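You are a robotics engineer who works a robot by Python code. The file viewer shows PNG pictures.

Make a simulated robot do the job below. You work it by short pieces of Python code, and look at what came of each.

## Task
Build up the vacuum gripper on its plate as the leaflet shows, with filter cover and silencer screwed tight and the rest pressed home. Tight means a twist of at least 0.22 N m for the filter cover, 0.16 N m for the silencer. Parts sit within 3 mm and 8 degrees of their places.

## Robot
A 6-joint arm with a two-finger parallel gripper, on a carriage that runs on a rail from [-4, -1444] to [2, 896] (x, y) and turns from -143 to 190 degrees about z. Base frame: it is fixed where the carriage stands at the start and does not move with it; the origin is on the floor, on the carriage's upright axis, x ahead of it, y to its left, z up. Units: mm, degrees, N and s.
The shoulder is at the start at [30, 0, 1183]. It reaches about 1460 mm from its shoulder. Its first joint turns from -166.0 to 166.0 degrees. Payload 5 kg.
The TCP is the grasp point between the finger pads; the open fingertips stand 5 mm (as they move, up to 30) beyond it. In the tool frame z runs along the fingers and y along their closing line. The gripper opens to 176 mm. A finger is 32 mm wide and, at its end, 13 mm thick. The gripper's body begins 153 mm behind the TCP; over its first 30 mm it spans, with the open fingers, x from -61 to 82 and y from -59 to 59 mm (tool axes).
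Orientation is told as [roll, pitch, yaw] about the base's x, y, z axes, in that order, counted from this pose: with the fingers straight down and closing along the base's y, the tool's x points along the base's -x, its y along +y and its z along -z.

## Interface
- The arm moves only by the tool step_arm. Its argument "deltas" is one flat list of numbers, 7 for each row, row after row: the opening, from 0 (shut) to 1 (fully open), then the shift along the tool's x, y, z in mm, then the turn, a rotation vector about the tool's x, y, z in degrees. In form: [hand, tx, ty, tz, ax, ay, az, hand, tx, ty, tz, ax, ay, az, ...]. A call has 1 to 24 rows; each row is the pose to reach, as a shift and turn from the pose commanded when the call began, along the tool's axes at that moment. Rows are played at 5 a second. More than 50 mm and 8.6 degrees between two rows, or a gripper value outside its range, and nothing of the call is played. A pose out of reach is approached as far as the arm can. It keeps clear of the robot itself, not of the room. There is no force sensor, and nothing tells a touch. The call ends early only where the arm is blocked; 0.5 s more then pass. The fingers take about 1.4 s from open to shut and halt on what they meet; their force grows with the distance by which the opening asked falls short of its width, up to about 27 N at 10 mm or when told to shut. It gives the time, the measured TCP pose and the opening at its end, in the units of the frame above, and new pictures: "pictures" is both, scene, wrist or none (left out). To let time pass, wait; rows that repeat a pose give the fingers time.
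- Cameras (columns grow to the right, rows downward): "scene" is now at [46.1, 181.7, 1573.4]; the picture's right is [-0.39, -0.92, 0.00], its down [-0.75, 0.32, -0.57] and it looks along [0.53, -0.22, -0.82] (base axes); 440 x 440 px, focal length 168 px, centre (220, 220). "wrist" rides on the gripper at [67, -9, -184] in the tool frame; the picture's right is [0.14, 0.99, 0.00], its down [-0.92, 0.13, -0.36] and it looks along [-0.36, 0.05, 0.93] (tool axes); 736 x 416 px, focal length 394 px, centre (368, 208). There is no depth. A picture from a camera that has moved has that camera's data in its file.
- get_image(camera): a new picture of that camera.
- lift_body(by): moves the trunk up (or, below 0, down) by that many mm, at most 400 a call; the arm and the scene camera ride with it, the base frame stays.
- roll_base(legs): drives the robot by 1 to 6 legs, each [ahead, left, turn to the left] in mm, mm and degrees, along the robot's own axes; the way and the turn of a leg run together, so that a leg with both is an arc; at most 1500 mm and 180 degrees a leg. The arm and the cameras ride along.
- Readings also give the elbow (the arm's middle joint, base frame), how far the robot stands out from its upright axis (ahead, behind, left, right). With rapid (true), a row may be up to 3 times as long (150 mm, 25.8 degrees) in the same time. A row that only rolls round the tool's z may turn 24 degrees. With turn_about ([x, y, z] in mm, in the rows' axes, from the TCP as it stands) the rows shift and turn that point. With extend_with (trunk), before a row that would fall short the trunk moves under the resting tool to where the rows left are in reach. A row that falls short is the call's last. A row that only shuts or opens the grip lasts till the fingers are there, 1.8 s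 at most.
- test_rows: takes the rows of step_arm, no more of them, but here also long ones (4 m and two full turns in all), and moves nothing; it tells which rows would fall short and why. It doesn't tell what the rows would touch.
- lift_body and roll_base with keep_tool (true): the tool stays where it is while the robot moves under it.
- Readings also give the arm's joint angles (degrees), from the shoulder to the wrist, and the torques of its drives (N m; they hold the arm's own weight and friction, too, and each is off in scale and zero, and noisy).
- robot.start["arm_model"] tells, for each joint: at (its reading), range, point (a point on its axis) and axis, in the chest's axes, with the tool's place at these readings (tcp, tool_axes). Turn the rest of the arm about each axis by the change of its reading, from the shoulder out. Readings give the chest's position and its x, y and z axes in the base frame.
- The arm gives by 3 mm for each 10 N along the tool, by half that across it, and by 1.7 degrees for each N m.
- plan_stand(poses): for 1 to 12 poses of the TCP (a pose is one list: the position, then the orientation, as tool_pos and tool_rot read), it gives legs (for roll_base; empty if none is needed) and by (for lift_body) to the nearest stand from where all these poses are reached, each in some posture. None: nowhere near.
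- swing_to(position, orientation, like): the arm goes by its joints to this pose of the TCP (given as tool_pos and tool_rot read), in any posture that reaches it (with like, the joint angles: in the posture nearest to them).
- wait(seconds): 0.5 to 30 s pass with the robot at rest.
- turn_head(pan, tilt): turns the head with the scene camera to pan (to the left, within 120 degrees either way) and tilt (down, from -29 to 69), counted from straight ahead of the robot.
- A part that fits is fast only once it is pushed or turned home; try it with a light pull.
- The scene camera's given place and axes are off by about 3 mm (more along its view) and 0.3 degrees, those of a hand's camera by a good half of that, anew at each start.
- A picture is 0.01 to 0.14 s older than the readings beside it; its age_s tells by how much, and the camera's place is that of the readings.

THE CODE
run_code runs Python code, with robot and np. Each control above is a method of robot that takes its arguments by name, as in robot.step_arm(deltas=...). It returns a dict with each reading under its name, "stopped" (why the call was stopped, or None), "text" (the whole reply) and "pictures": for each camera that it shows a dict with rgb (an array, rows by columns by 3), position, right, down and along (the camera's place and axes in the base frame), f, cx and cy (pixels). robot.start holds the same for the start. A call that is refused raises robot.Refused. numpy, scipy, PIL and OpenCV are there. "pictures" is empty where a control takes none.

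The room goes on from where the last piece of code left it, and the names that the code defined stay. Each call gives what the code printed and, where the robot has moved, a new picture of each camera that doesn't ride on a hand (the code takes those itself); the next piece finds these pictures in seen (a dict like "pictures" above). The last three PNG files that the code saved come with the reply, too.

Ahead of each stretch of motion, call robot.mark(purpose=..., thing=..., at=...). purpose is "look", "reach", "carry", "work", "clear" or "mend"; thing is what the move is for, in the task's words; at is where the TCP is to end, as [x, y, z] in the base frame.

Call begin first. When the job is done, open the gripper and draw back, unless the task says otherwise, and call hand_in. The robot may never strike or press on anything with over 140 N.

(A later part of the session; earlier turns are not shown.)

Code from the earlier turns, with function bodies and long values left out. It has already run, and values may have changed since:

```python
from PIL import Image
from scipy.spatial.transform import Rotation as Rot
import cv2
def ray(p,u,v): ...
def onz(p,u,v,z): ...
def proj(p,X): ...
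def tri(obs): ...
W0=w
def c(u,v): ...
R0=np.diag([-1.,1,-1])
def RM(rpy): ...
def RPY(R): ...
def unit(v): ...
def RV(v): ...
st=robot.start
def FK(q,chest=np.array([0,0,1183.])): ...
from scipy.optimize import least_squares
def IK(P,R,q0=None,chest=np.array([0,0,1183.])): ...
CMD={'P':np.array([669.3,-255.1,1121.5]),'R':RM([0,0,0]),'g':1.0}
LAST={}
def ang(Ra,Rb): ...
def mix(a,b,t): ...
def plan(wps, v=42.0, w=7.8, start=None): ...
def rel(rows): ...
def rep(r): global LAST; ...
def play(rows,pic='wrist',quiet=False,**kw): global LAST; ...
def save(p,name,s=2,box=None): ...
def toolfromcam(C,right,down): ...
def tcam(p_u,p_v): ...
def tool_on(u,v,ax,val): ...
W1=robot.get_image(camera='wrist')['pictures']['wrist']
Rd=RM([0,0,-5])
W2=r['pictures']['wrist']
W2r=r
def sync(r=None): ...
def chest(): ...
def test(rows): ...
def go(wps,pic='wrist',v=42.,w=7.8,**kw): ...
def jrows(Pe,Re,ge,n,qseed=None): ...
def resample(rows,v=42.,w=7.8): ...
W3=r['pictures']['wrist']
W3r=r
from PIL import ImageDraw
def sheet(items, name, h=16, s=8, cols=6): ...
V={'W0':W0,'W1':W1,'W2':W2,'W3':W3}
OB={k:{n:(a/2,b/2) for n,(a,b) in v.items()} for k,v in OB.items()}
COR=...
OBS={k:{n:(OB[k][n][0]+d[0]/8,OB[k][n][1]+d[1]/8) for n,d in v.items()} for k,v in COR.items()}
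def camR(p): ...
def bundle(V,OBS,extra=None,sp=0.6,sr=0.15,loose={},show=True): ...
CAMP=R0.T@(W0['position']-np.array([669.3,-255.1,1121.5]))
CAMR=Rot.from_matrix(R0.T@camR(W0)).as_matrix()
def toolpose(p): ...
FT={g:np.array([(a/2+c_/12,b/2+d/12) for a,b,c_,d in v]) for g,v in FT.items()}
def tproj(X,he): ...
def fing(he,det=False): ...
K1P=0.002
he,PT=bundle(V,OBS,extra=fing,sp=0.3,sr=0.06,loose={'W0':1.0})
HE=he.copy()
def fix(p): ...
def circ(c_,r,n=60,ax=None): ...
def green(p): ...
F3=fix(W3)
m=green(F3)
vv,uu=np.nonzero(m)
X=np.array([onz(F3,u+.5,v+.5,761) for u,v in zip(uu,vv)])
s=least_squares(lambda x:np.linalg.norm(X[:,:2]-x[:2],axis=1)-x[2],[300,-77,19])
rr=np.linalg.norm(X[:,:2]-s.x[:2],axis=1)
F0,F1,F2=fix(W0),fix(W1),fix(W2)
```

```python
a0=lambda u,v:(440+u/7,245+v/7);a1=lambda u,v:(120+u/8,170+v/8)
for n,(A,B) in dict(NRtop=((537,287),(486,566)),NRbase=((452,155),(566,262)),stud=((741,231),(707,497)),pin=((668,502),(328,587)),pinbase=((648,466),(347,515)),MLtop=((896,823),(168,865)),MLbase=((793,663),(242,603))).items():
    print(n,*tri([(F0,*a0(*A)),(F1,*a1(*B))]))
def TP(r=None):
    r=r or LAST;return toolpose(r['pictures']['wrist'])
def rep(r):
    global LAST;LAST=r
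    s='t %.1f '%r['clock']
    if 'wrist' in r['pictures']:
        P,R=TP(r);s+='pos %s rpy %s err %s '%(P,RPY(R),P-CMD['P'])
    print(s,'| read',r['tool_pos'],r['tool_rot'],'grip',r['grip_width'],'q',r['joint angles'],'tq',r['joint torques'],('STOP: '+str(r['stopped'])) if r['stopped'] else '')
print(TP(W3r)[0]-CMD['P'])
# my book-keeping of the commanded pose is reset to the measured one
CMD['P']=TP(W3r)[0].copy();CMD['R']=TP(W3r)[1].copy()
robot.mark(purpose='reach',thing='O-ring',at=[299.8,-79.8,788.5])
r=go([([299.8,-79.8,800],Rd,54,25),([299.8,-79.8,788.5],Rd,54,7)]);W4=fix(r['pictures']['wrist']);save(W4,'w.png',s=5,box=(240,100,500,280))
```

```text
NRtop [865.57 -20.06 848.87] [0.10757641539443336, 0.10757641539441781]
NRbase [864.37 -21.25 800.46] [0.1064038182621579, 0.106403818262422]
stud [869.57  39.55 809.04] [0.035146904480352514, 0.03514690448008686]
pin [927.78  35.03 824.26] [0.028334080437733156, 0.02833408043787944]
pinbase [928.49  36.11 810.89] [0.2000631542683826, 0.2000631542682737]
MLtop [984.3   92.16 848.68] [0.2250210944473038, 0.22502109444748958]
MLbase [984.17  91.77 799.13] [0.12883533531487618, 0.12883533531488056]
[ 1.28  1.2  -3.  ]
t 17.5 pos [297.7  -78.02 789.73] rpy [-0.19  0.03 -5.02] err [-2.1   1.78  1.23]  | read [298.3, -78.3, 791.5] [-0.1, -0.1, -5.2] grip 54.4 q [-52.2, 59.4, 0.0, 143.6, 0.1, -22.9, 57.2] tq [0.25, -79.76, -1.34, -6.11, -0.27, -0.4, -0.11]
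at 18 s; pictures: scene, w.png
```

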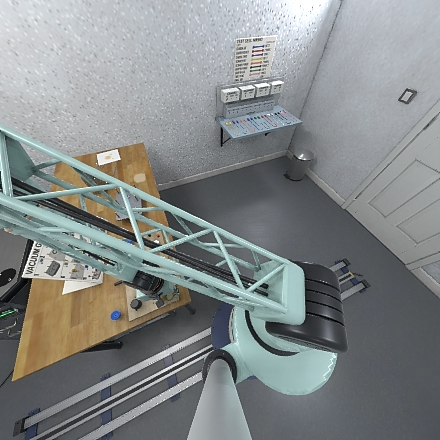

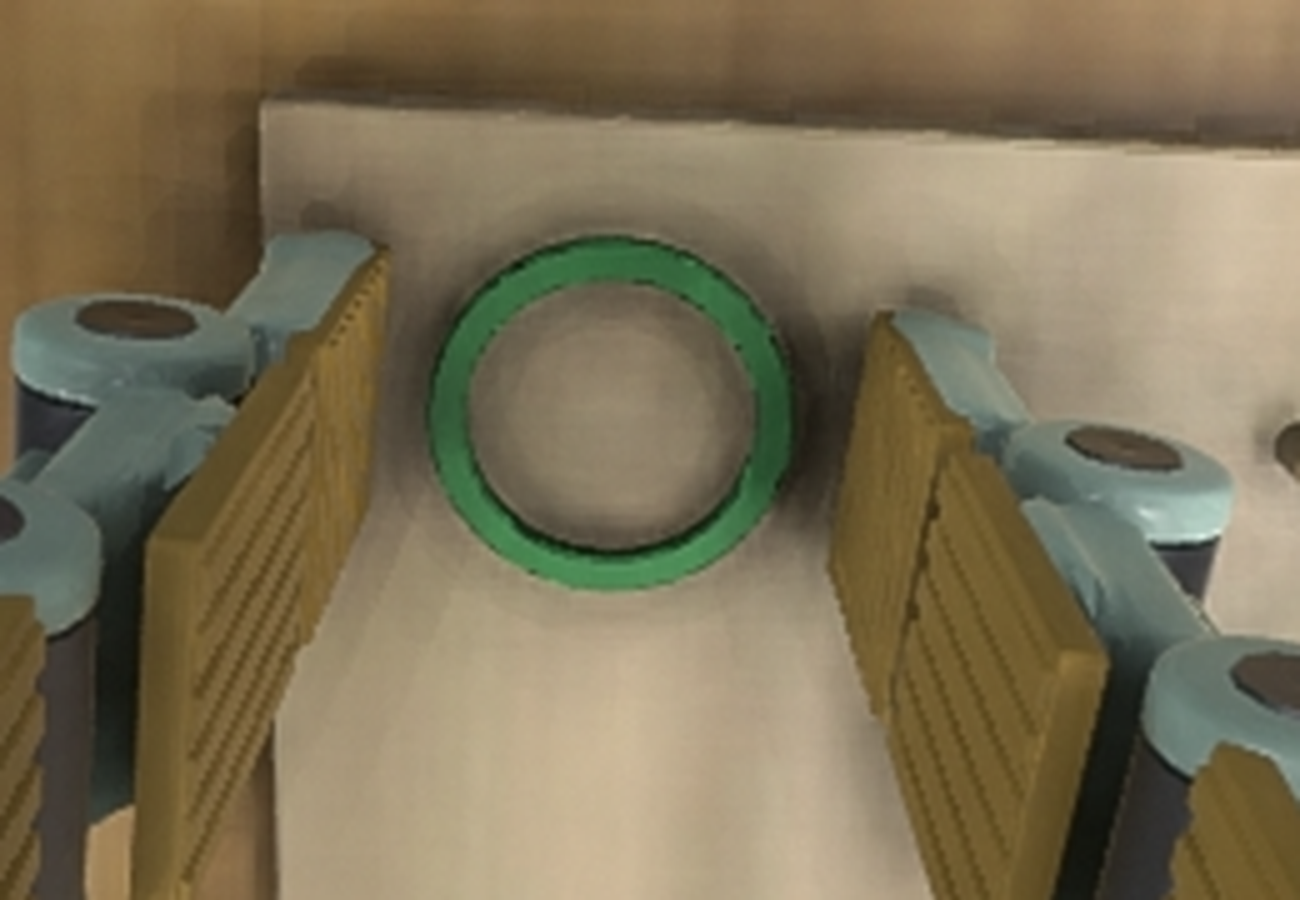

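```python
def look(name=None,s=2,box=None):
    p=fix(robot.get_image(camera='wrist')['pictures']['wrist']);P,R=toolpose(p['raw']);p['P']=P;p['R']=R
    print('look: pos',P,'rpy',RPY(R),'err',P-CMD['P'])
    if name: save(p,name,s,box)
    return p
def ringfit(p,z,box):
    m=green(p);mm=np.zeros_like(m);mm[box[1]:box[3],box[0]:box[2]]=1;vv,uu=np.nonzero(m&mm)
    X=np.array([onz(p,u+.5,v+.5,z) for u,v in zip(uu,vv)])
    s=least_squares(lambda x:np.linalg.norm(X[:,:2]-x[:2],axis=1)-x[2],[*X[:,:2].mean(0),19]);return s.x
W5=look()
for z in (760,762,764): print(z,ringfit(F3,z,(320,100,400,200)),ringfit(W4,z,(322,130,402,230)),ringfit(W5,z,(322,130,402,230)))
```

```text
look: pos [297.7  -78.02 789.73] rpy [-0.19  0.03 -5.02] err [-2.1   1.78  1.23]
760 [300.24 -79.75  19.13] [299.29 -78.74  19.08] [299.28 -78.74  19.08]
762 [299.73 -79.73  18.98] [298.64 -78.74  18.91] [298.63 -78.74  18.9 ]
764 [299.21 -79.7   18.84] [297.99 -78.74  18.73] [297.98 -78.74  18.73]
at 18 s; pictures: none, as the robot has not moved
```

```python
Pg=CMD['P']+[0.8,-0.6,-1.0]
r=go([(Pg,Rd,50),(Pg,Rd,36),(Pg,Rd,36)])
W6=fix(r['pictures']['wrist']);save(W6,'a.png',s=5,box=(240,100,500,280))
```

```text
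t 18.8 pos [298.34 -80.04 790.7 ] rpy [-0.03 -0.09 -5.1 ] err [-2.26  0.36  3.2 ]  | read [298.4, -80.0, 791.0] [0.0, 0.0, -5.1] grip 41.8 q [-52.0, 59.5, 0.0, 143.7, 0.0, -23.2, 57.2] tq [0.85, -74.04, -1.29, -6.85, -0.06, -0.23, -0.11]
at 19 s; pictures: scene, a.png
```

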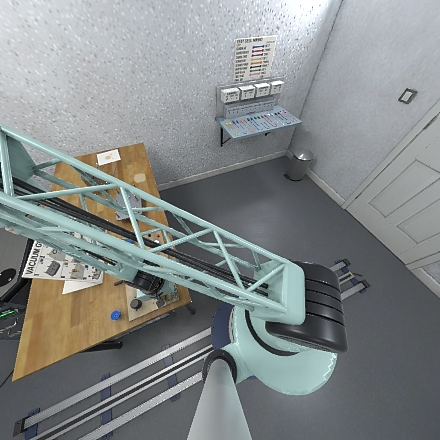

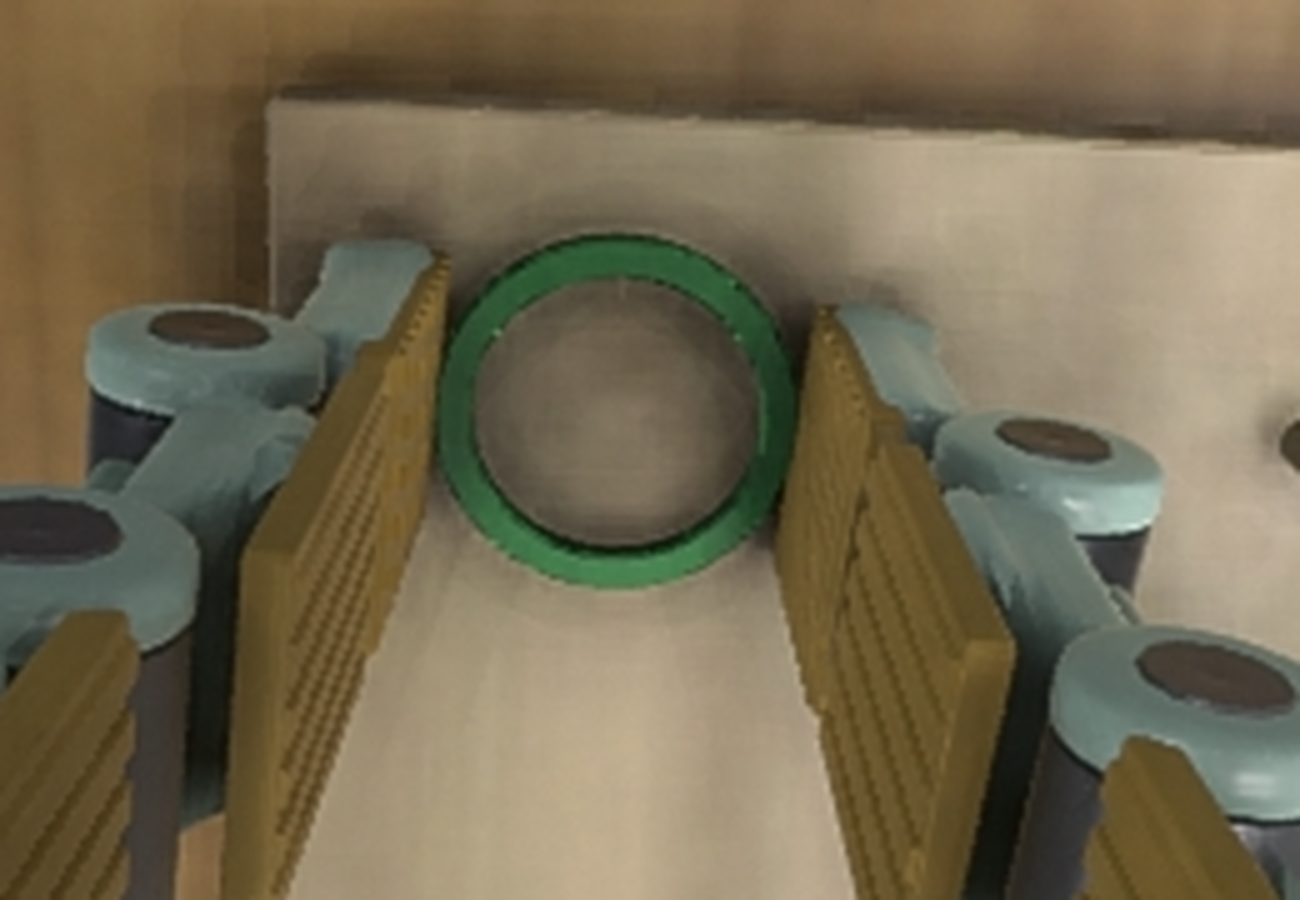

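```python
Rp=RM([0,0,-4])
def smooth(wps,v=45.,w=7.8,rad=30.,ease=True):
    # polyline with rounded corners, sampled evenly, slowing at both ends
    cur=(CMD['P'],CMD['R'],CMD['g']);pts=[cur]
    for wp in wps:
        cur=(cur[0] if wp[0] is None else np.array(wp[0],float),cur[1] if wp[1] is None else wp[1],cur[2] if len(wp)<3 or wp[2] is None else wp[2]/176.);pts.append(cur)
    out=[pts[0]]
    for a,b,c_ in zip(pts,pts[1:],pts[2:]):
        ta=min(.5,rad/max(np.linalg.norm(b[0]-a[0]),1e-6));tc=min(.5,rad/max(np.linalg.norm(c_[0]-b[0]),1e-6))
        A=mix(b,a,ta);C=mix(b,c_,tc)
        out+=[mix(mix(A,b,t),mix(b,C,t),t) for t in np.linspace(0,1,7)]
    out.append(pts[-1])
    s=np.r_[0,np.cumsum([max(np.linalg.norm(b[0]-a[0])/v,ang(a[1],b[1])/w,1e-4) for a,b in zip(out,out[1:])])]
    L=s[-1];n=int(np.ceil(L+ (0.9 if ease and L>1 else 0)));wt=np.ones(n)
    if ease and n>2: wt[0]=.6;wt[-1]=.5
    ts=np.cumsum(wt)/wt.sum()*L;rows=[]
    for t in ts:
        i=max(0,min(np.searchsorted(s,t-1e-9)-1,len(out)-2));rows.append(mix(out[i],out[i+1],(t-s[i])/(s[i+1]-s[i])))
    rows[-1]=pts[-1];return rows
def fly(wps,pic='wrist',**kw):
    rows=smooth(wps,**kw)
    if not test(rows): raise RuntimeError('not in reach')
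    r=play(rows,pic)
    if pic:
        p=fix(r['pictures']['wrist']);p['P'],p['R']=toolpose(p['raw']);return p
CMD['P']=CMD['P']+[-2,1,2]
robot.mark(purpose='carry',thing='O-ring',at=[928,35.5,831])
W7=fly([([300,-79,850],Rd),([780,30,915],Rp),([900,35.5,905],Rp),([928,35.5,868],Rp)]);save(W7,'w.png');save(W7,'a.png',s=5,box=(240,100,500,280))
```

```text
t 23.1 pos [928.27  35.86 864.46] rpy [ 0.11  0.14 -4.06] err [ 0.27  0.36 -3.54]  | read [928.1, 36.6, 866.9] [0.2, 0.2, -4.2] grip 41.8 q [-27.1, 69.3, 0.0, 61.2, 0.3, 49.6, 31.0] tq [0.75, -122.2, -1.52, -29.12, -0.13, -0.43, -0.06]
at 23 s; pictures: scene, w.png, a.png
```

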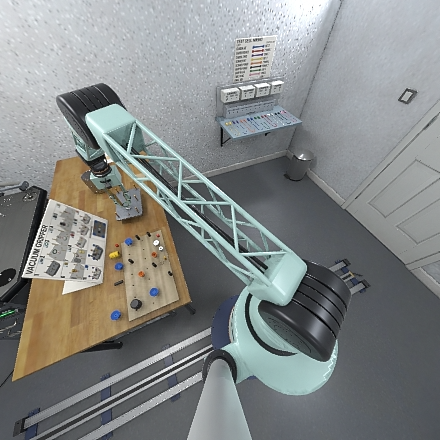

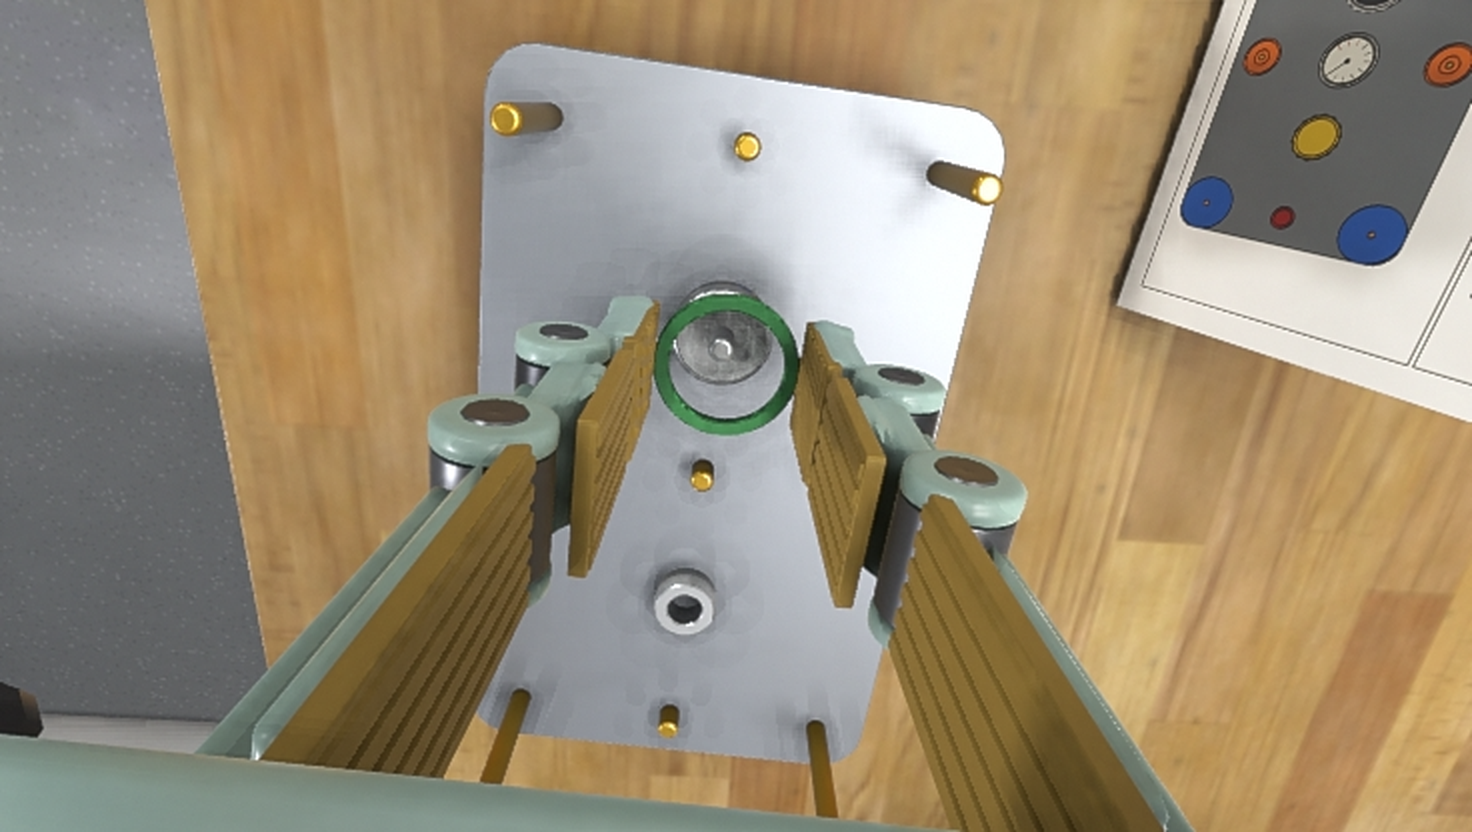

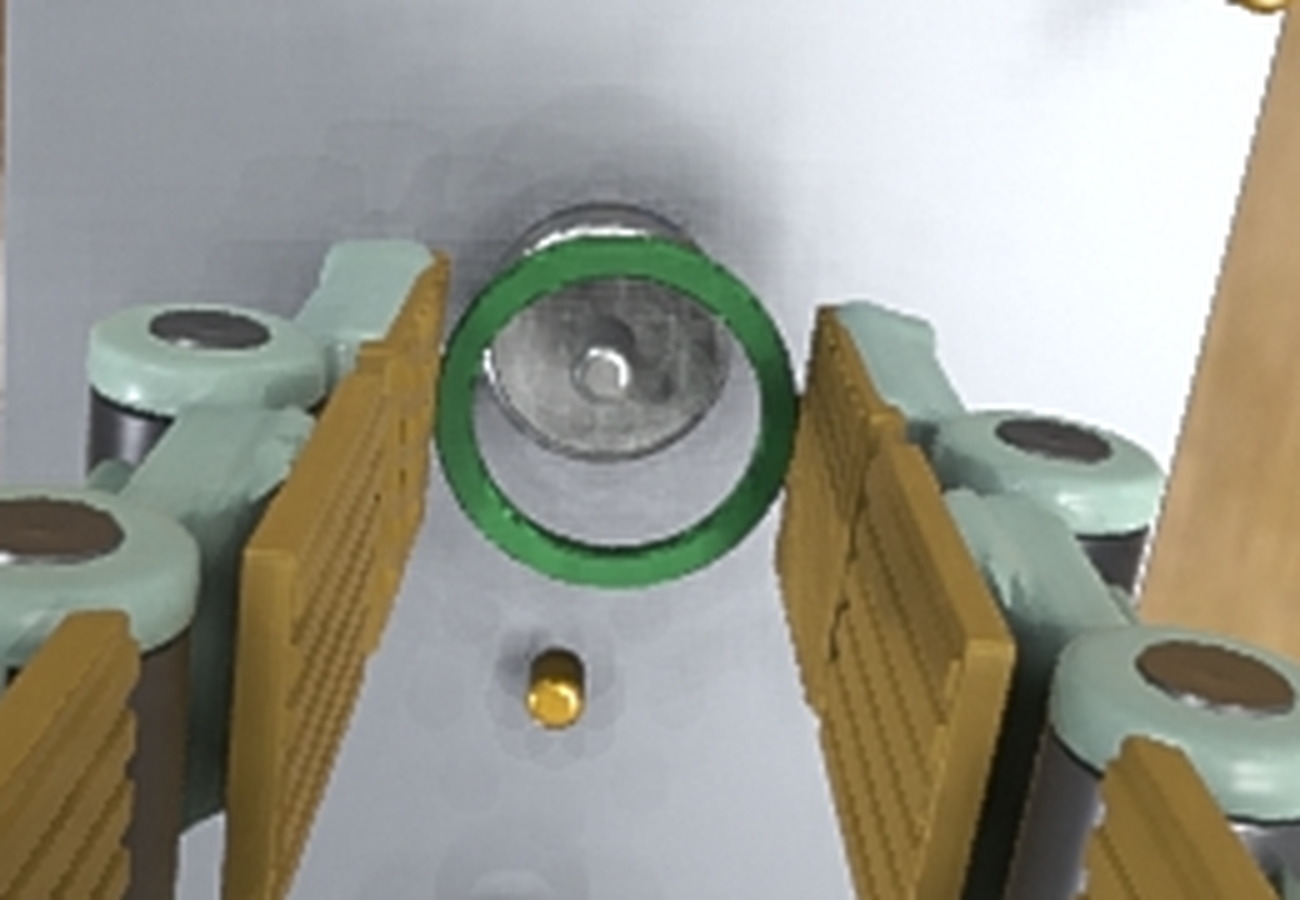

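```python
P7=dict(NR=(505,119),NL=(987,188),s0=(747,146),pin=(721,349),s1=(701,479),bo2=(685,609),s2=(668,728))
P0=dict(NR=a0(537,287),s0=a0(741,231),pin=a0(668,502),s1=a0(558,646),bo2=a0(482,832),s2=a0(396,1010),MR=a0(353,726),ML=a0(896,823),FRp=a0(196,1113))
P1_=dict(NR=a1(486,566),s0=a1(707,497),pin=a1(328,587),ML=a1(168,865),NL=a1(793,855))
sheet([(W7,a/2,b/2,n) for n,(a,b) in P7.items()]+[(W0,*v,n) for n,v in P0.items()]+[(W1,*v,n) for n,v in P1_.items()],'a.png',h=11,s=10,cols=7)
```

```text
at 23 s; pictures: a.png
```

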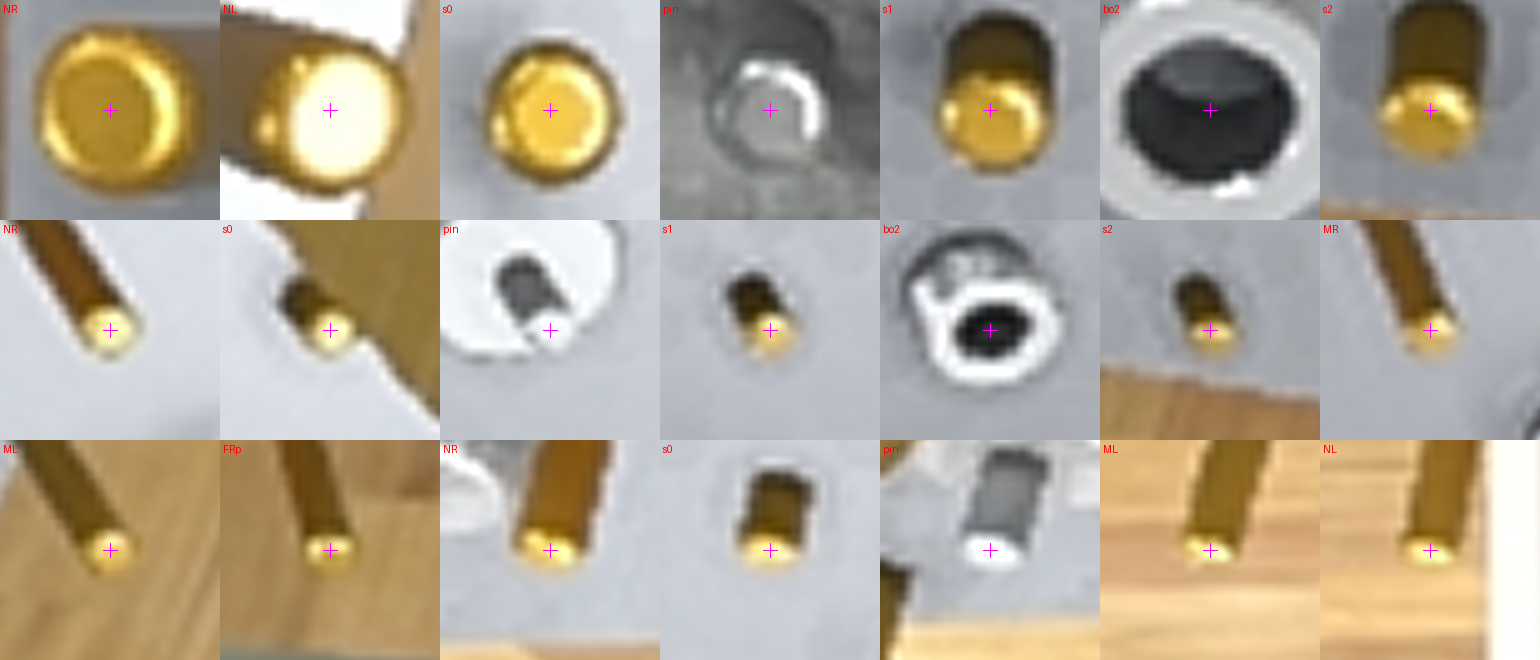

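```python
C7=dict(NR=(-4,0),NL=(13,5),s0=(3,2),pin=(0,8),s1=(3,14),bo2=(0,3),s2=(-1,18))
rn=lambda n:'P'+n
V['W7']=W7['raw'];OBS['W7']={rn(n):(a/2+C7[n][0]/10,b/2+C7[n][1]/10) for n,(a,b) in P7.items()}
OBS['W0'].update({rn(n):(a+.15,b+(0 if n=='bo2' else .4)) for n,(a,b) in P0.items()})
OBS['W1'].update({rn(n):(a,b+.5) for n,(a,b) in P1_.items()})
he2,PT=bundle(V,OBS,extra=fing,sp=0.8,sr=0.1,loose={'W0':1.2});_=fing(he2,True)
```

```text
he [ 2.71  2.19 -3.09 -0.3  -0.01  0.12] sd [0.57 0.51 1.88 0.15 0.12 0.07] k1 0.0003 rms 0.13039112955004042
W0 [ 0.79  0.6  -1.53 -0.01 -0.05  0.06]
W1 [-0.13 -0.11  0.08 -0.02 -0.01 -0.  ]
W2 [-0.36 -0.74  0.6   0.04  0.03  0.01]
W3 [ 0.2   0.12 -0.08  0.01 -0.01 -0.05]
W7 [-0.03  0.32 -0.07  0.02  0.   -0.04]
FR [ 704.89 -118.66  759.18]
NL [266.44 120.12 759.66]
PML [983.54  90.79 849.38]
PNL [874.05  98.62 848.99]
PNR [865.46 -20.99 849.59]
Pbo2 [1030.45   27.1   810.45]
Ppin [927.43  34.37 824.74]
Ps0 [869.58  38.61 809.69]
Ps1 [978.89  30.58 809.47]
Ps2 [1089.05   22.69  808.48]
b1 [680.17  66.74 785.63]
b2 [551.44 135.7  773.8 ]
b4 [313.03 168.31 773.38]
bz [ 498.96 -106.27  788.95]
filt [563.13 -97.89 786.07]
gauge [609.17 -80.25 788.22]
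or1 [539.21 -56.33 786.02]
p1 [547.46   0.34 768.22]
p2 [609.55  -0.7  769.77]
p3 [609.31  78.99 769.76]
p4 [671.12  -0.94 768.74]
p5 [299.54   0.67 768.4 ]
p6 [361.65  79.58 768.94]
p7 [423.39  -0.01 768.37]
red1 [662.89 -97.1  776.5 ]
sA [686.68 -50.05 801.02]
sB [691.19  15.29 800.23]
sC [553.62  70.42 799.55]
sD [481.27 -44.01 800.09]
sE [ 402.15 -111.97  800.5 ]
half width, gap, tip z [15.83  0.23  3.11 21.51 28.09] [ 0.16  0.33 -0.31 -0.47  0.14 -0.11  0.09 -0.04  0.67 -0.03 -0.53  0.08 -0.01 -0.25 -0.07  0.28  0.32  0.28 -0.25  0.27 -0.1  -0.23 -0.21 -0.15  0.38]
at 23 s; pictures: none, as the robot has not moved
```

```python
HE=he2.copy()
PC=np.array([979.2,30.6,799.5]);PYAW=-4.15
def PL(x,y,z=0): return PC+RV([0,0,PYAW])@np.array([x,y,z],float)
FEAT=dict(NR=(-110,-60,50),NL=(-110,60,50),MR=(0,-60,50),ML=(0,60,50),FR=(110,-60,50),FL=(110,60,50),s0=(-110,0,10),s1=(0,0,10),s2=(110,0,10),pin=(-52,0,25),bo2=(51.5,0,11))
def refix(p):
    q=fix(p['raw']);q['P'],q['R']=toolpose(p['raw']);return q
def moved(p,e):
    # the picture's pose (camera and tool together) shifted by e[:3], turned by e[3:] about the TCP
    q=dict(p);Q=RV(e[3:]);q['P']=p['P']+e[:3];q['R']=Q@p['R'];q['position']=q['P']+Q@(p['position']-p['P'])
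    for k in ('right','down','along'): q[k]=Q@p[k]
    return q
def pnp(p,picks,sp=1.0,sr=0.12):
    X=np.array([PL(*FEAT[n]) for n in picks]);U=np.array(list(picks.values()))
    f=lambda e:np.r_[((proj(moved(p,e),X)-U)/.3).ravel(),e[:3]/sp,e[3:]/sr]
    s=least_squares(f,np.zeros(6),loss='soft_l1');print('pnp',s.x,'res',(f(s.x)[:-6]*.3).round(1));return moved(p,s.x)
def toolview(p):
    Rc=CAMR@RV(HE[3:]);return dict(rgb=p['rgb'],position=CAMP+HE[:3],right=Rc[:,0],down=Rc[:,1],along=Rc[:,2],f=394.5,cx=368.,cy=208.)
W7=refix(W7);G7=pnp(W7,{n[1:]:v for n,v in OBS['W7'].items()})
for z in (25,27,29): print(z,ringfit(toolview(W7),z,(322,130,405,230)),ringfit(toolview(W6),z,(322,130,405,230)))
print(G7['P'],RPY(G7['R']),CMD['P'],PL(-52,0,0))
sheet([(G7,362,172,'boss',np.r_[proj(G7,circ(PL(-52,0,11),15)),proj(G7,circ(PL(-52,0,0),16))]),(G7,342,302,'b2',np.r_[proj(G7,circ(PL(51.5,0,11),10.5)),proj(G7,circ(PL(51.5,0,11),6))])],'a.png',h=40,s=9)
```

```text
pnp [-0.32  0.24  0.45  0.03 -0.11 -0.04] res [-0.  -0.3 -0.2  0.1  0.1  0.1  0.1 -0.1  0.2  0.3 -0.1 -0.1  0.1  0.1]
25 [ 0.46 -0.1  18.56] [ 0.37 -0.09 18.59]
27 [-0.19 -0.03 18.73] [-0.28 -0.02 18.76]
29 [-0.83  0.04 18.91] [-0.92  0.04 18.94]
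[927.96  36.09 864.91] [ 0.14  0.03 -4.1 ] [928.   35.5 868. ] [927.34  34.36 799.5 ]
at 23 s; pictures: a.png
```

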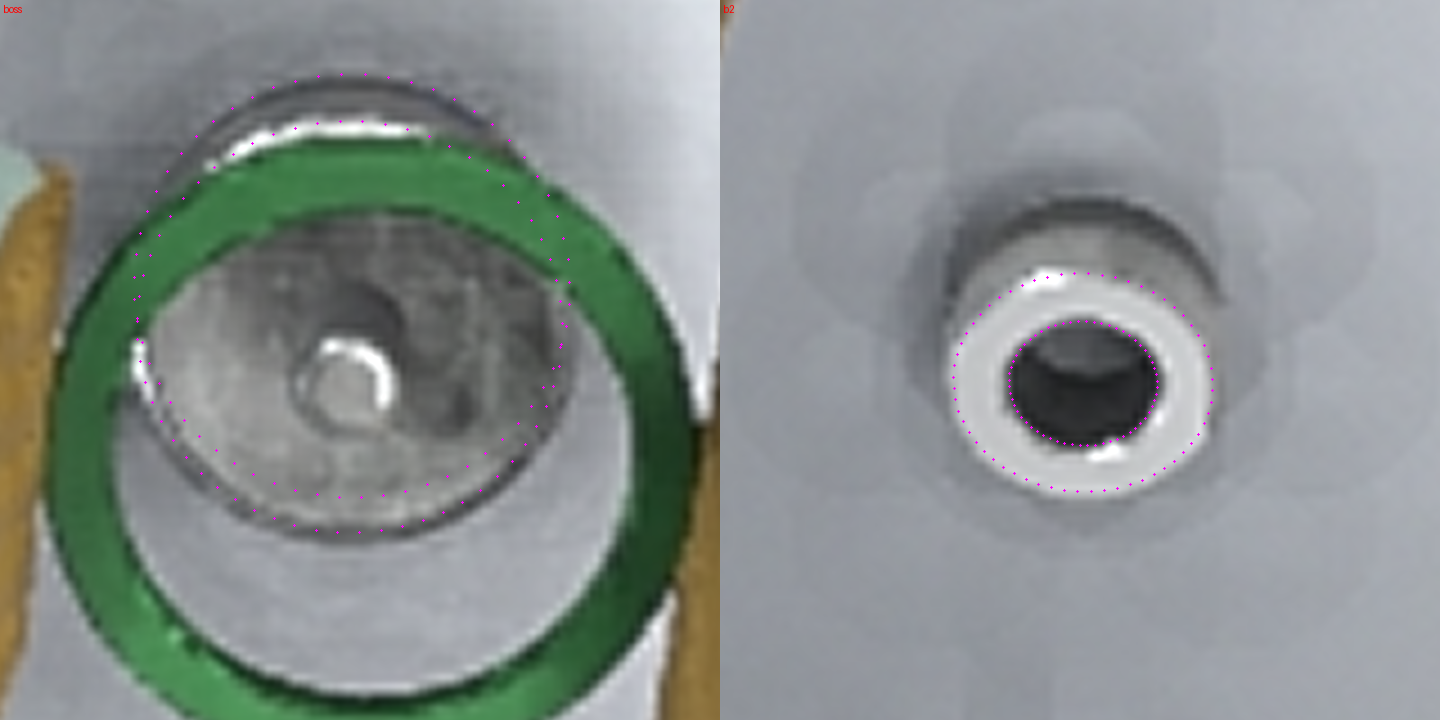

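```python
corr=CMD['P']-G7['P']
tg=PL(-52,0,0)-[.35,0,0]
W8=fly([(tg+[0,0,42]+corr,Rp)],v=15)
pk={n:tuple(proj(W8,PL(*FEAT[n]))) for n in ('NR','NL','s0','pin','s1','bo2','s2')}
sheet([(W8,*v,n) for n,v in pk.items()],'a.png',h=11,s=10,cols=7);save(W8,'b.png',s=9,box=(305,130,425,240))
```

```text
t 24.3 pos [927.06  35.39 842.74] rpy [ 0.23  0.09 -4.11] err [ 0.03  1.62 -1.85]  | read [925.8, 34.4, 842.4] [0.2, 0.2, -4.2] grip 41.8 q [-27.0, 70.7, 0.0, 61.0, 0.4, 48.3, 30.9] tq [0.66, -123.85, -1.35, -28.9, -0.28, -0.52, 0.02]
at 24 s; pictures: scene, a.png, b.png
```

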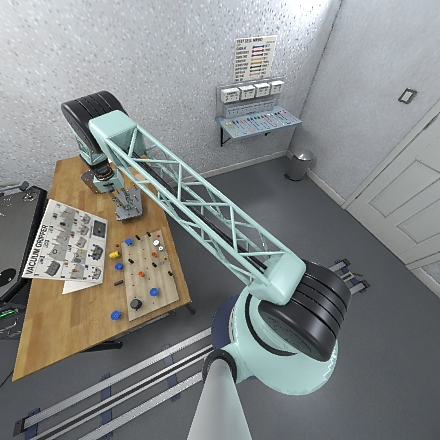

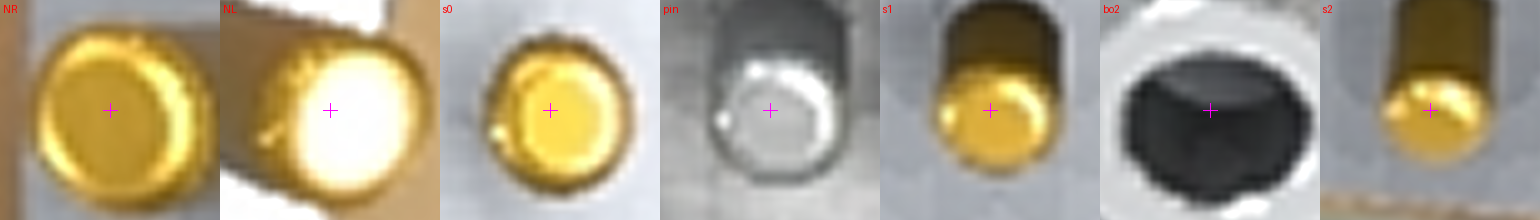

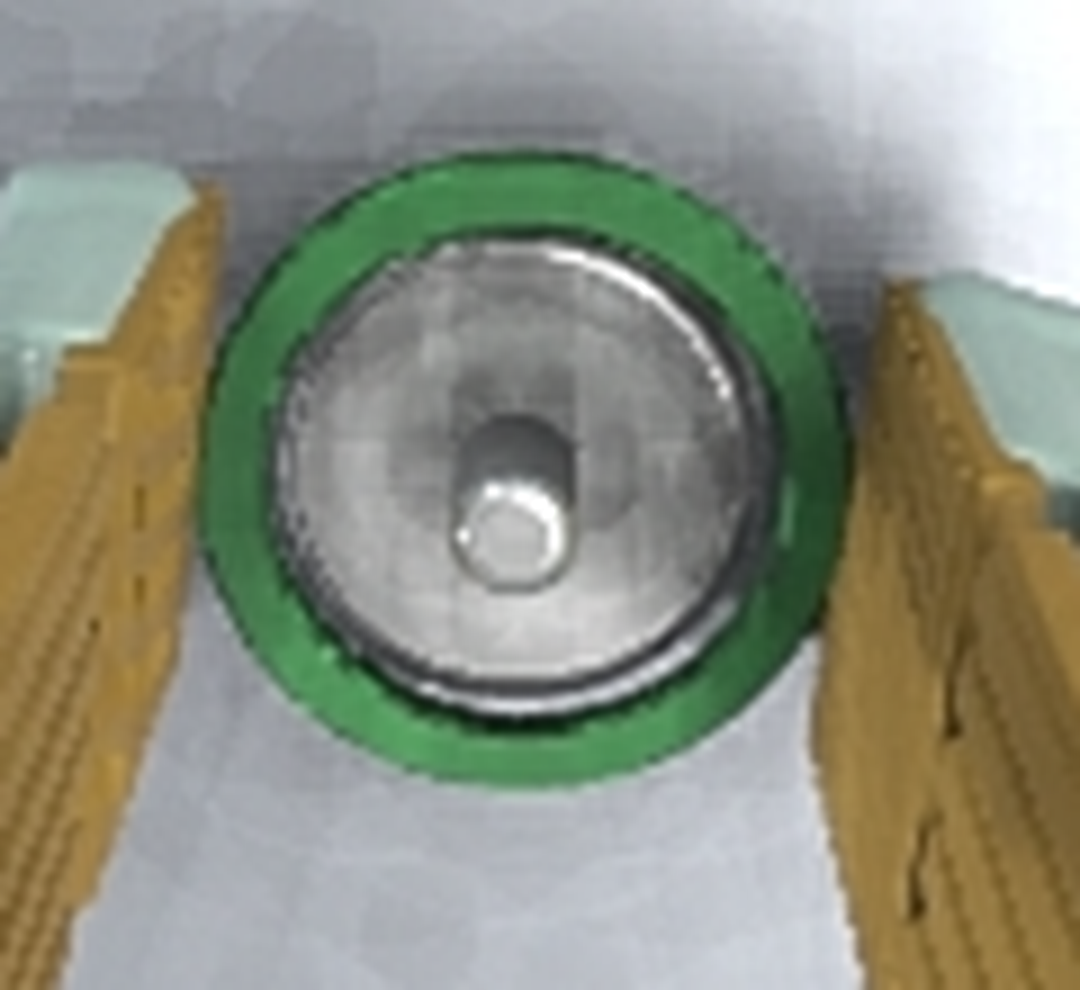

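```python
def adj(pk,**d): return {n:(pk[n][0]+v[0]/10,pk[n][1]+v[1]/10) for n,v in d.items()}
G8=pnp(W8,adj(pk,NR=(-3,9),NL=(26,11),s0=(11,7),pin=(5,13),s1=(9,14),bo2=(6,19),s2=(5,17)))
print(G8['P'],tg,RPY(G8['R']));corr=CMD['P']-G8['P'];print(corr)
robot.mark(purpose='work',thing='O-ring',at=(tg+[0,0,29]).tolist())
W9=fly([(tg+[0,0,27]+corr,Rp)],v=6)
pk={n:tuple(proj(W9,PL(*FEAT[n]))) for n in ('NR','NL','s0','pin','s1','bo2','s2')}
sheet([(W9,*v,n) for n,v in pk.items()],'a.png',h=11,s=10,cols=7);save(W9,'b.png',s=9,box=(305,130,425,240))
```

```text
pnp [-0.23 -0.48 -1.77 -0.02 -0.1  -0.01] res [ 0.1 -0.1 -0.2 -0.  -0.1 -0.1  0.3  0.1 -0.2  0.2  0.  -0.2  0.   0.1]
[926.84  34.91 840.97] [926.99  34.36 799.5 ] [ 0.21 -0.02 -4.12]
[ 0.19 -1.14  3.62]
t 25.4 pos [927.08  34.53 829.33] rpy [ 0.1   0.07 -4.04] err [-0.1   1.31 -0.79]  | read [928.0, 33.9, 831.1] [0.2, 0.2, -4.2] grip 41.8 q [-27.0, 71.6, 0.0, 60.6, 0.4, 47.8, 30.8] tq [1.54, -118.97, -1.4, -27.03, -0.27, -0.21, -0.09]
at 25 s; pictures: scene, a.png, b.png
```

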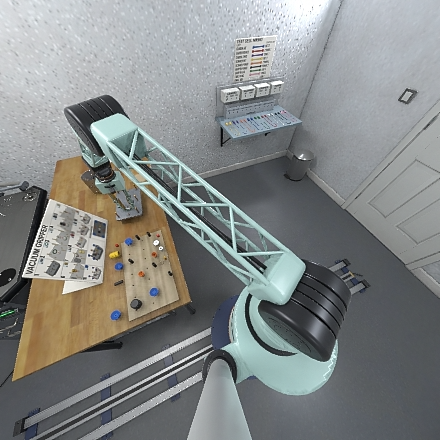

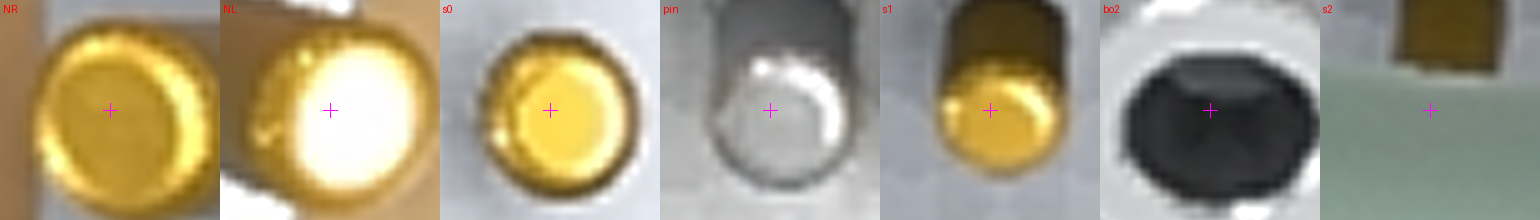

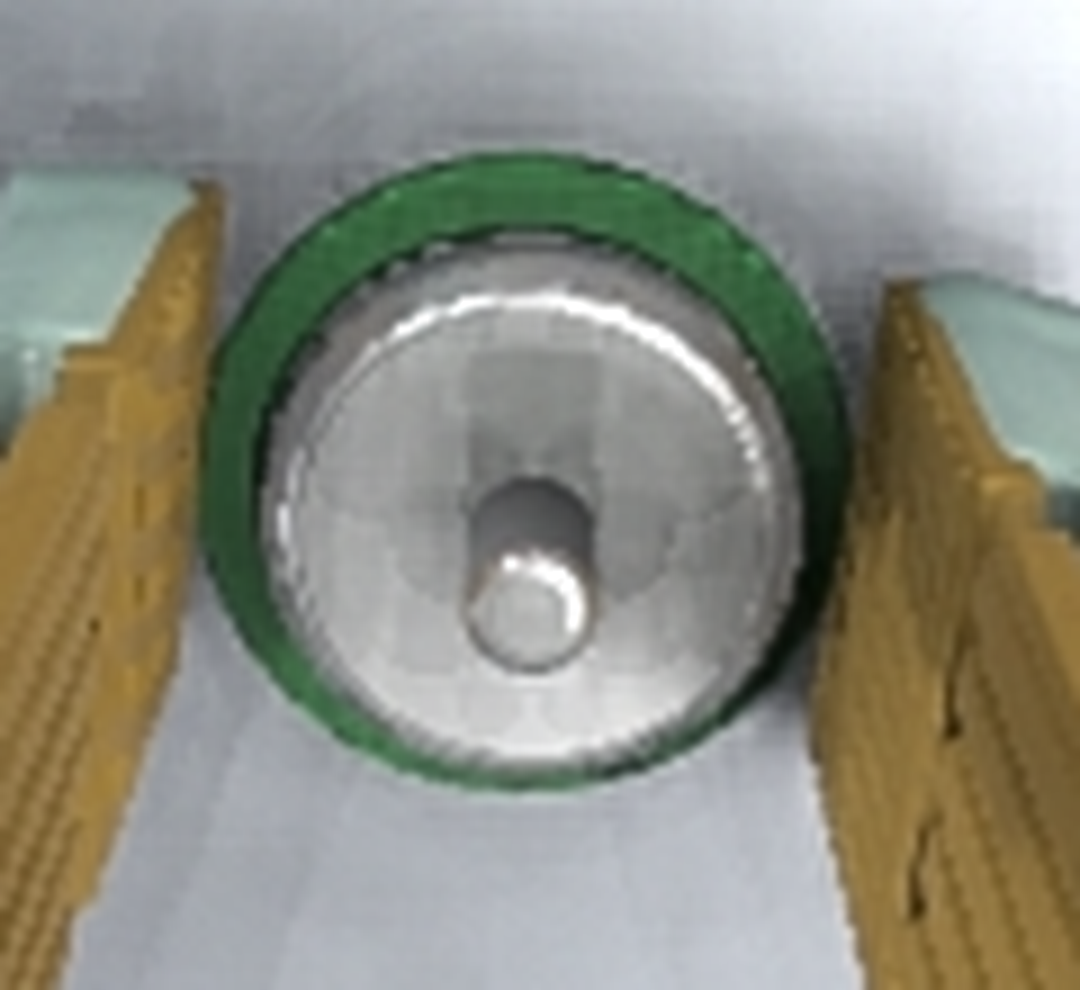

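```python
G9=pnp(W9,adj(pk,NR=(2,16),NL=(27,13),s0=(11,10),pin=(11,17),s1=(12,16),bo2=(12,20)))
print(G9['P'],CMD['P']-G9['P'],RPY(G9['R']))
print(ringfit(toolview(W9),27,(322,130,405,230)),ringfit(toolview(W8),27,(322,130,405,230)))
```

```text
pnp [-0.38 -0.66 -1.45 -0.01 -0.06 -0.1 ] res [ 0.1 -0.1 -0.1 -0.   0.1  0.   0.1  0.  -0.1  0.2 -0.1 -0.1]
[926.7   33.87 827.88] [ 0.48 -0.65  2.24] [ 0.09  0.01 -4.14]
[-0.95  0.27 19.42] [-0.24  0.   18.81]
at 25 s; pictures: none, as the robot has not moved
```

```python
Pq=CMD['P'].copy()
r=go([(Pq,Rp,40.5),(Pq+[0,0,6],Rp,40.5,3)]);W10=fix(r['pictures']['wrist']);save(W10,'b.png',s=9,box=(305,130,425,240))
```

```text
t 26.4 pos [926.7   33.04 832.45] rpy [ 0.22 -0.01 -4.2 ] err [-0.48 -0.19 -3.67]  | read [927.0, 34.3, 833.1] [0.2, 0.1, -4.2] grip 41.8 q [-26.9, 71.2, 0.0, 61.0, 0.4, 47.7, 30.8] tq [1.9, -123.87, -1.43, -27.44, -0.75, 0.1, 0.01]
at 26 s; pictures: scene, b.png
```

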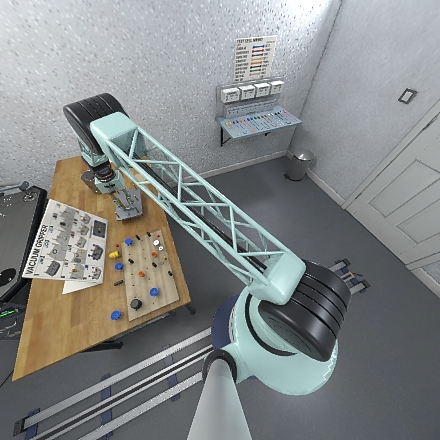

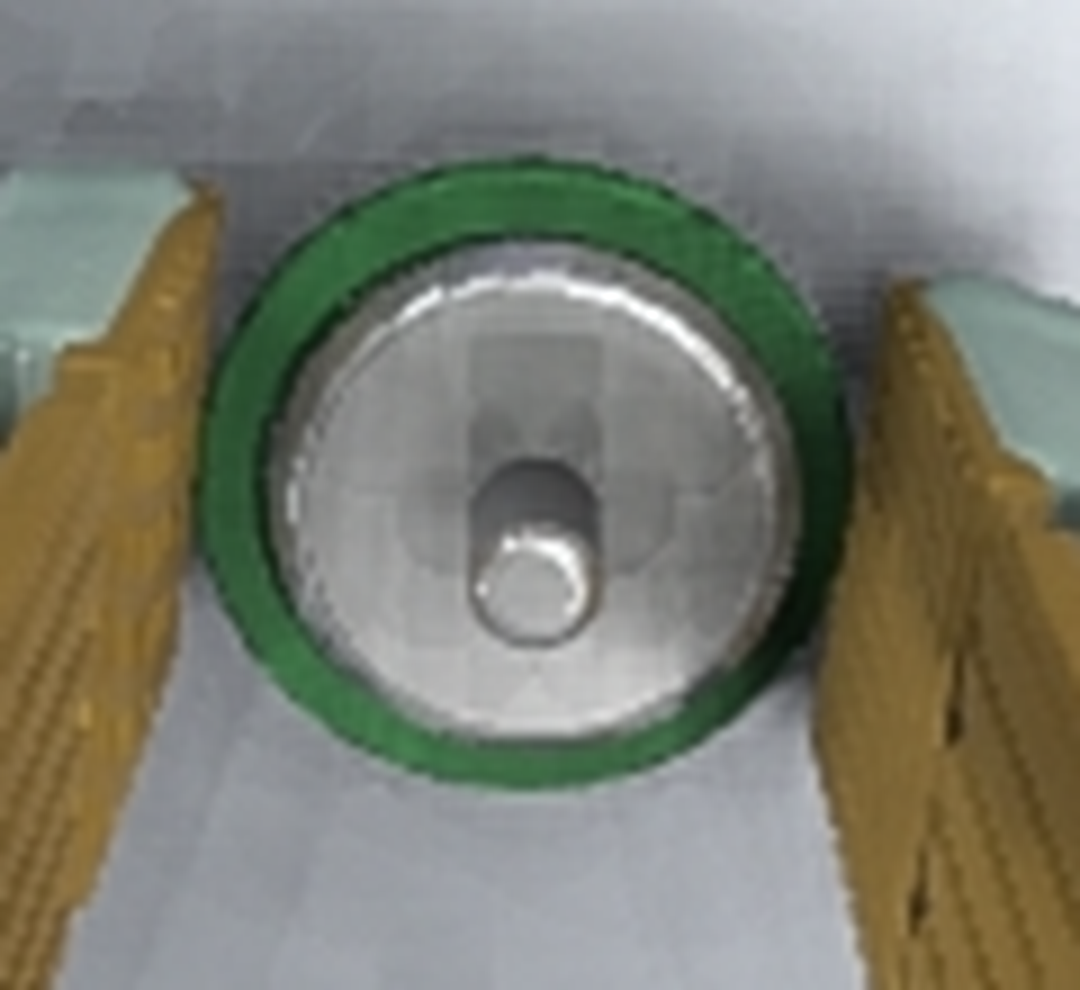

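```python
Pq=Pq+[0.3,0.4,0]
robot.mark(purpose='work',thing='O-ring',at=(tg+[0,0,32]).tolist())
r=go([(Pq+[0,0,1.5],Rp,40.5),(Pq+[0,0,1.5],Rp,47),(Pq+[0,0,8],Rp,47),(Pq+[0,0,9],Rp,35),(Pq+[0,0,8],Rp,35),(Pq+[0,0,-1.5],Rp,35,3.2)]);W11=fix(r['pictures']['wrist']);W11['P'],W11['R']=toolpose(W11['raw'])
pk={n:tuple(proj(W11,PL(*FEAT[n]))) for n in ('NR','NL','s0','pin','s1','bo2')}
sheet([(W11,*v,n) for n,v in pk.items()],'a.png',h=11,s=10,cols=7);save(W11,'b.png',s=9,box=(305,130,425,240))
```

```text
t 28.6 pos [926.57  33.87 831.66] rpy [ 0.13  0.14 -4.11] err [-0.91  0.25  3.04]  | read [927.2, 34.0, 832.6] [0.0, 0.2, -4.2] grip 34.3 q [-27.0, 71.5, 0.0, 60.7, 0.2, 48.0, 31.0] tq [0.7, -104.53, -1.43, -25.23, -0.39, -1.21, 0.02]
at 29 s; pictures: scene, a.png, b.png
```

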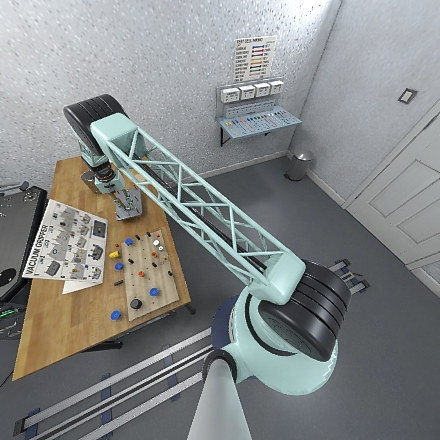

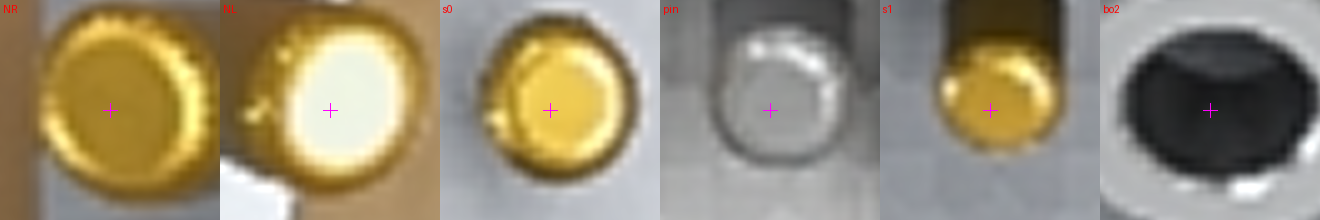

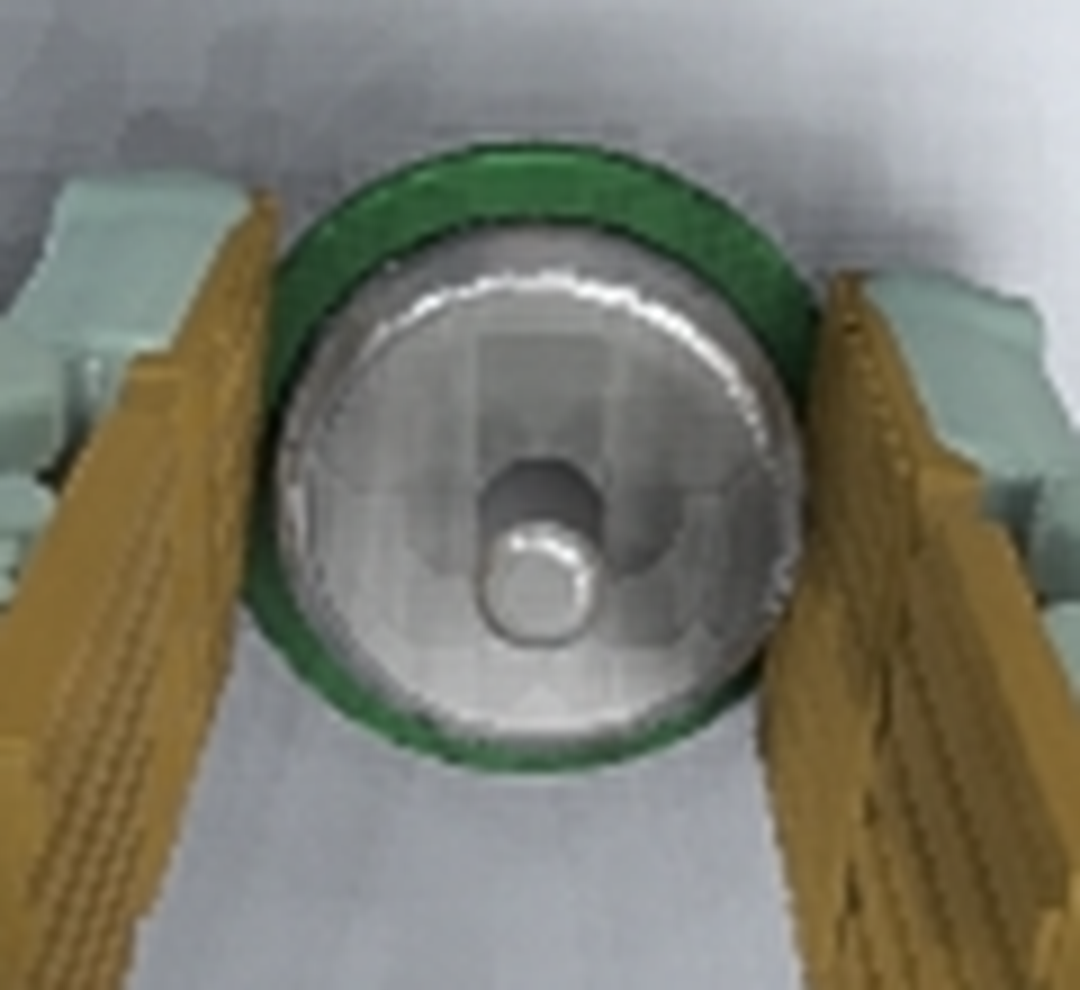

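```python
F0,F1,F2,F3=[fix(x) for x in (W0,W1,W2,W3)]
def side(p,xy,z0,z1,hw=30,s=7,lab=''):
    d=unit(np.r_[np.array(xy[:2])-p['position'][:2],0]);t=np.array([d[1],-d[0],0])
    a=(np.arange(2*hw*s)+.5)/s-hw;z=z1-(np.arange(int((z1-z0)*s))+.5)/s
    X=np.array([xy[0],xy[1],0])+a[None,:,None]*t+z[:,None,None]*np.array([0,0,1.])
    uv=proj(p,X).astype(np.float32)-.5
    im=Image.fromarray(cv2.remap(p['rgb'],uv[...,0],uv[...,1],cv2.INTER_CUBIC));dr=ImageDraw.Draw(im)
    for zz in range(int(np.ceil(z0/5))*5,int(z1),5):
        y=(z1-zz)*s
        for aa in range(-hw,hw+1,5): x=(aa+hw)*s;dr.rectangle([x-.5,y-.5,x+.5,y+.5],fill=(255,0,255) if aa else (0,255,0))
        if zz%10==0: dr.text((2,y-5),str(zz),fill=(255,0,0))
    dr.text((hw*s,2),lab,fill=(255,0,0));return im
def tile(ims,name,cols=4):
    w_=max(i.width for i in ims);h_=max(i.height for i in ims);o=Image.new('RGB',(w_*min(cols,len(ims)),h_*((len(ims)+cols-1)//cols)))
    for k,i in enumerate(ims): o.paste(i,((k%cols)*w_,(k//cols)*h_))
    o.save(name)
COVxy=tri([(F2,1348/2,287/2),(F3,1205/2,436/2)]);print(COVxy)
B3=tri([(F2,*OBS['W2']['b3']),(F1,1314/2,334/2)]);print(B3)
tile([side(F1,PT['filt'],745,805,lab='filt'),side(F1,PT['gauge'],745,805,lab='gauge'),side(F1,PT['or1'],745,805,lab='or'),side(F1,PT['bz'],745,805,lab='bz'),side(F1,PT['red1'],745,805,lab='red'),side(F1,PT['sE'],747,807,lab='sleeve'),side(F1,PT['b1'],745,805,lab='blue'),side(F1,COVxy[0],747,807,lab='cover'),side(F2,PT['gauge'],745,805,lab='gauge'),side(F2,PT['or1'],745,805,lab='or'),side(F2,PT['b4'],735,795,lab='b4'),side(F2,COVxy[0],750,810,lab='cover')],'a.png')
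```

```text
(array([321.2 ,  73.25, 797.29]), [1.275417350539713, 1.2754173505398116])
(array([341.56, -18.67, 786.27]), [0.015131808163100622, 0.015131808163184986])
at 29 s; pictures: a.png
```

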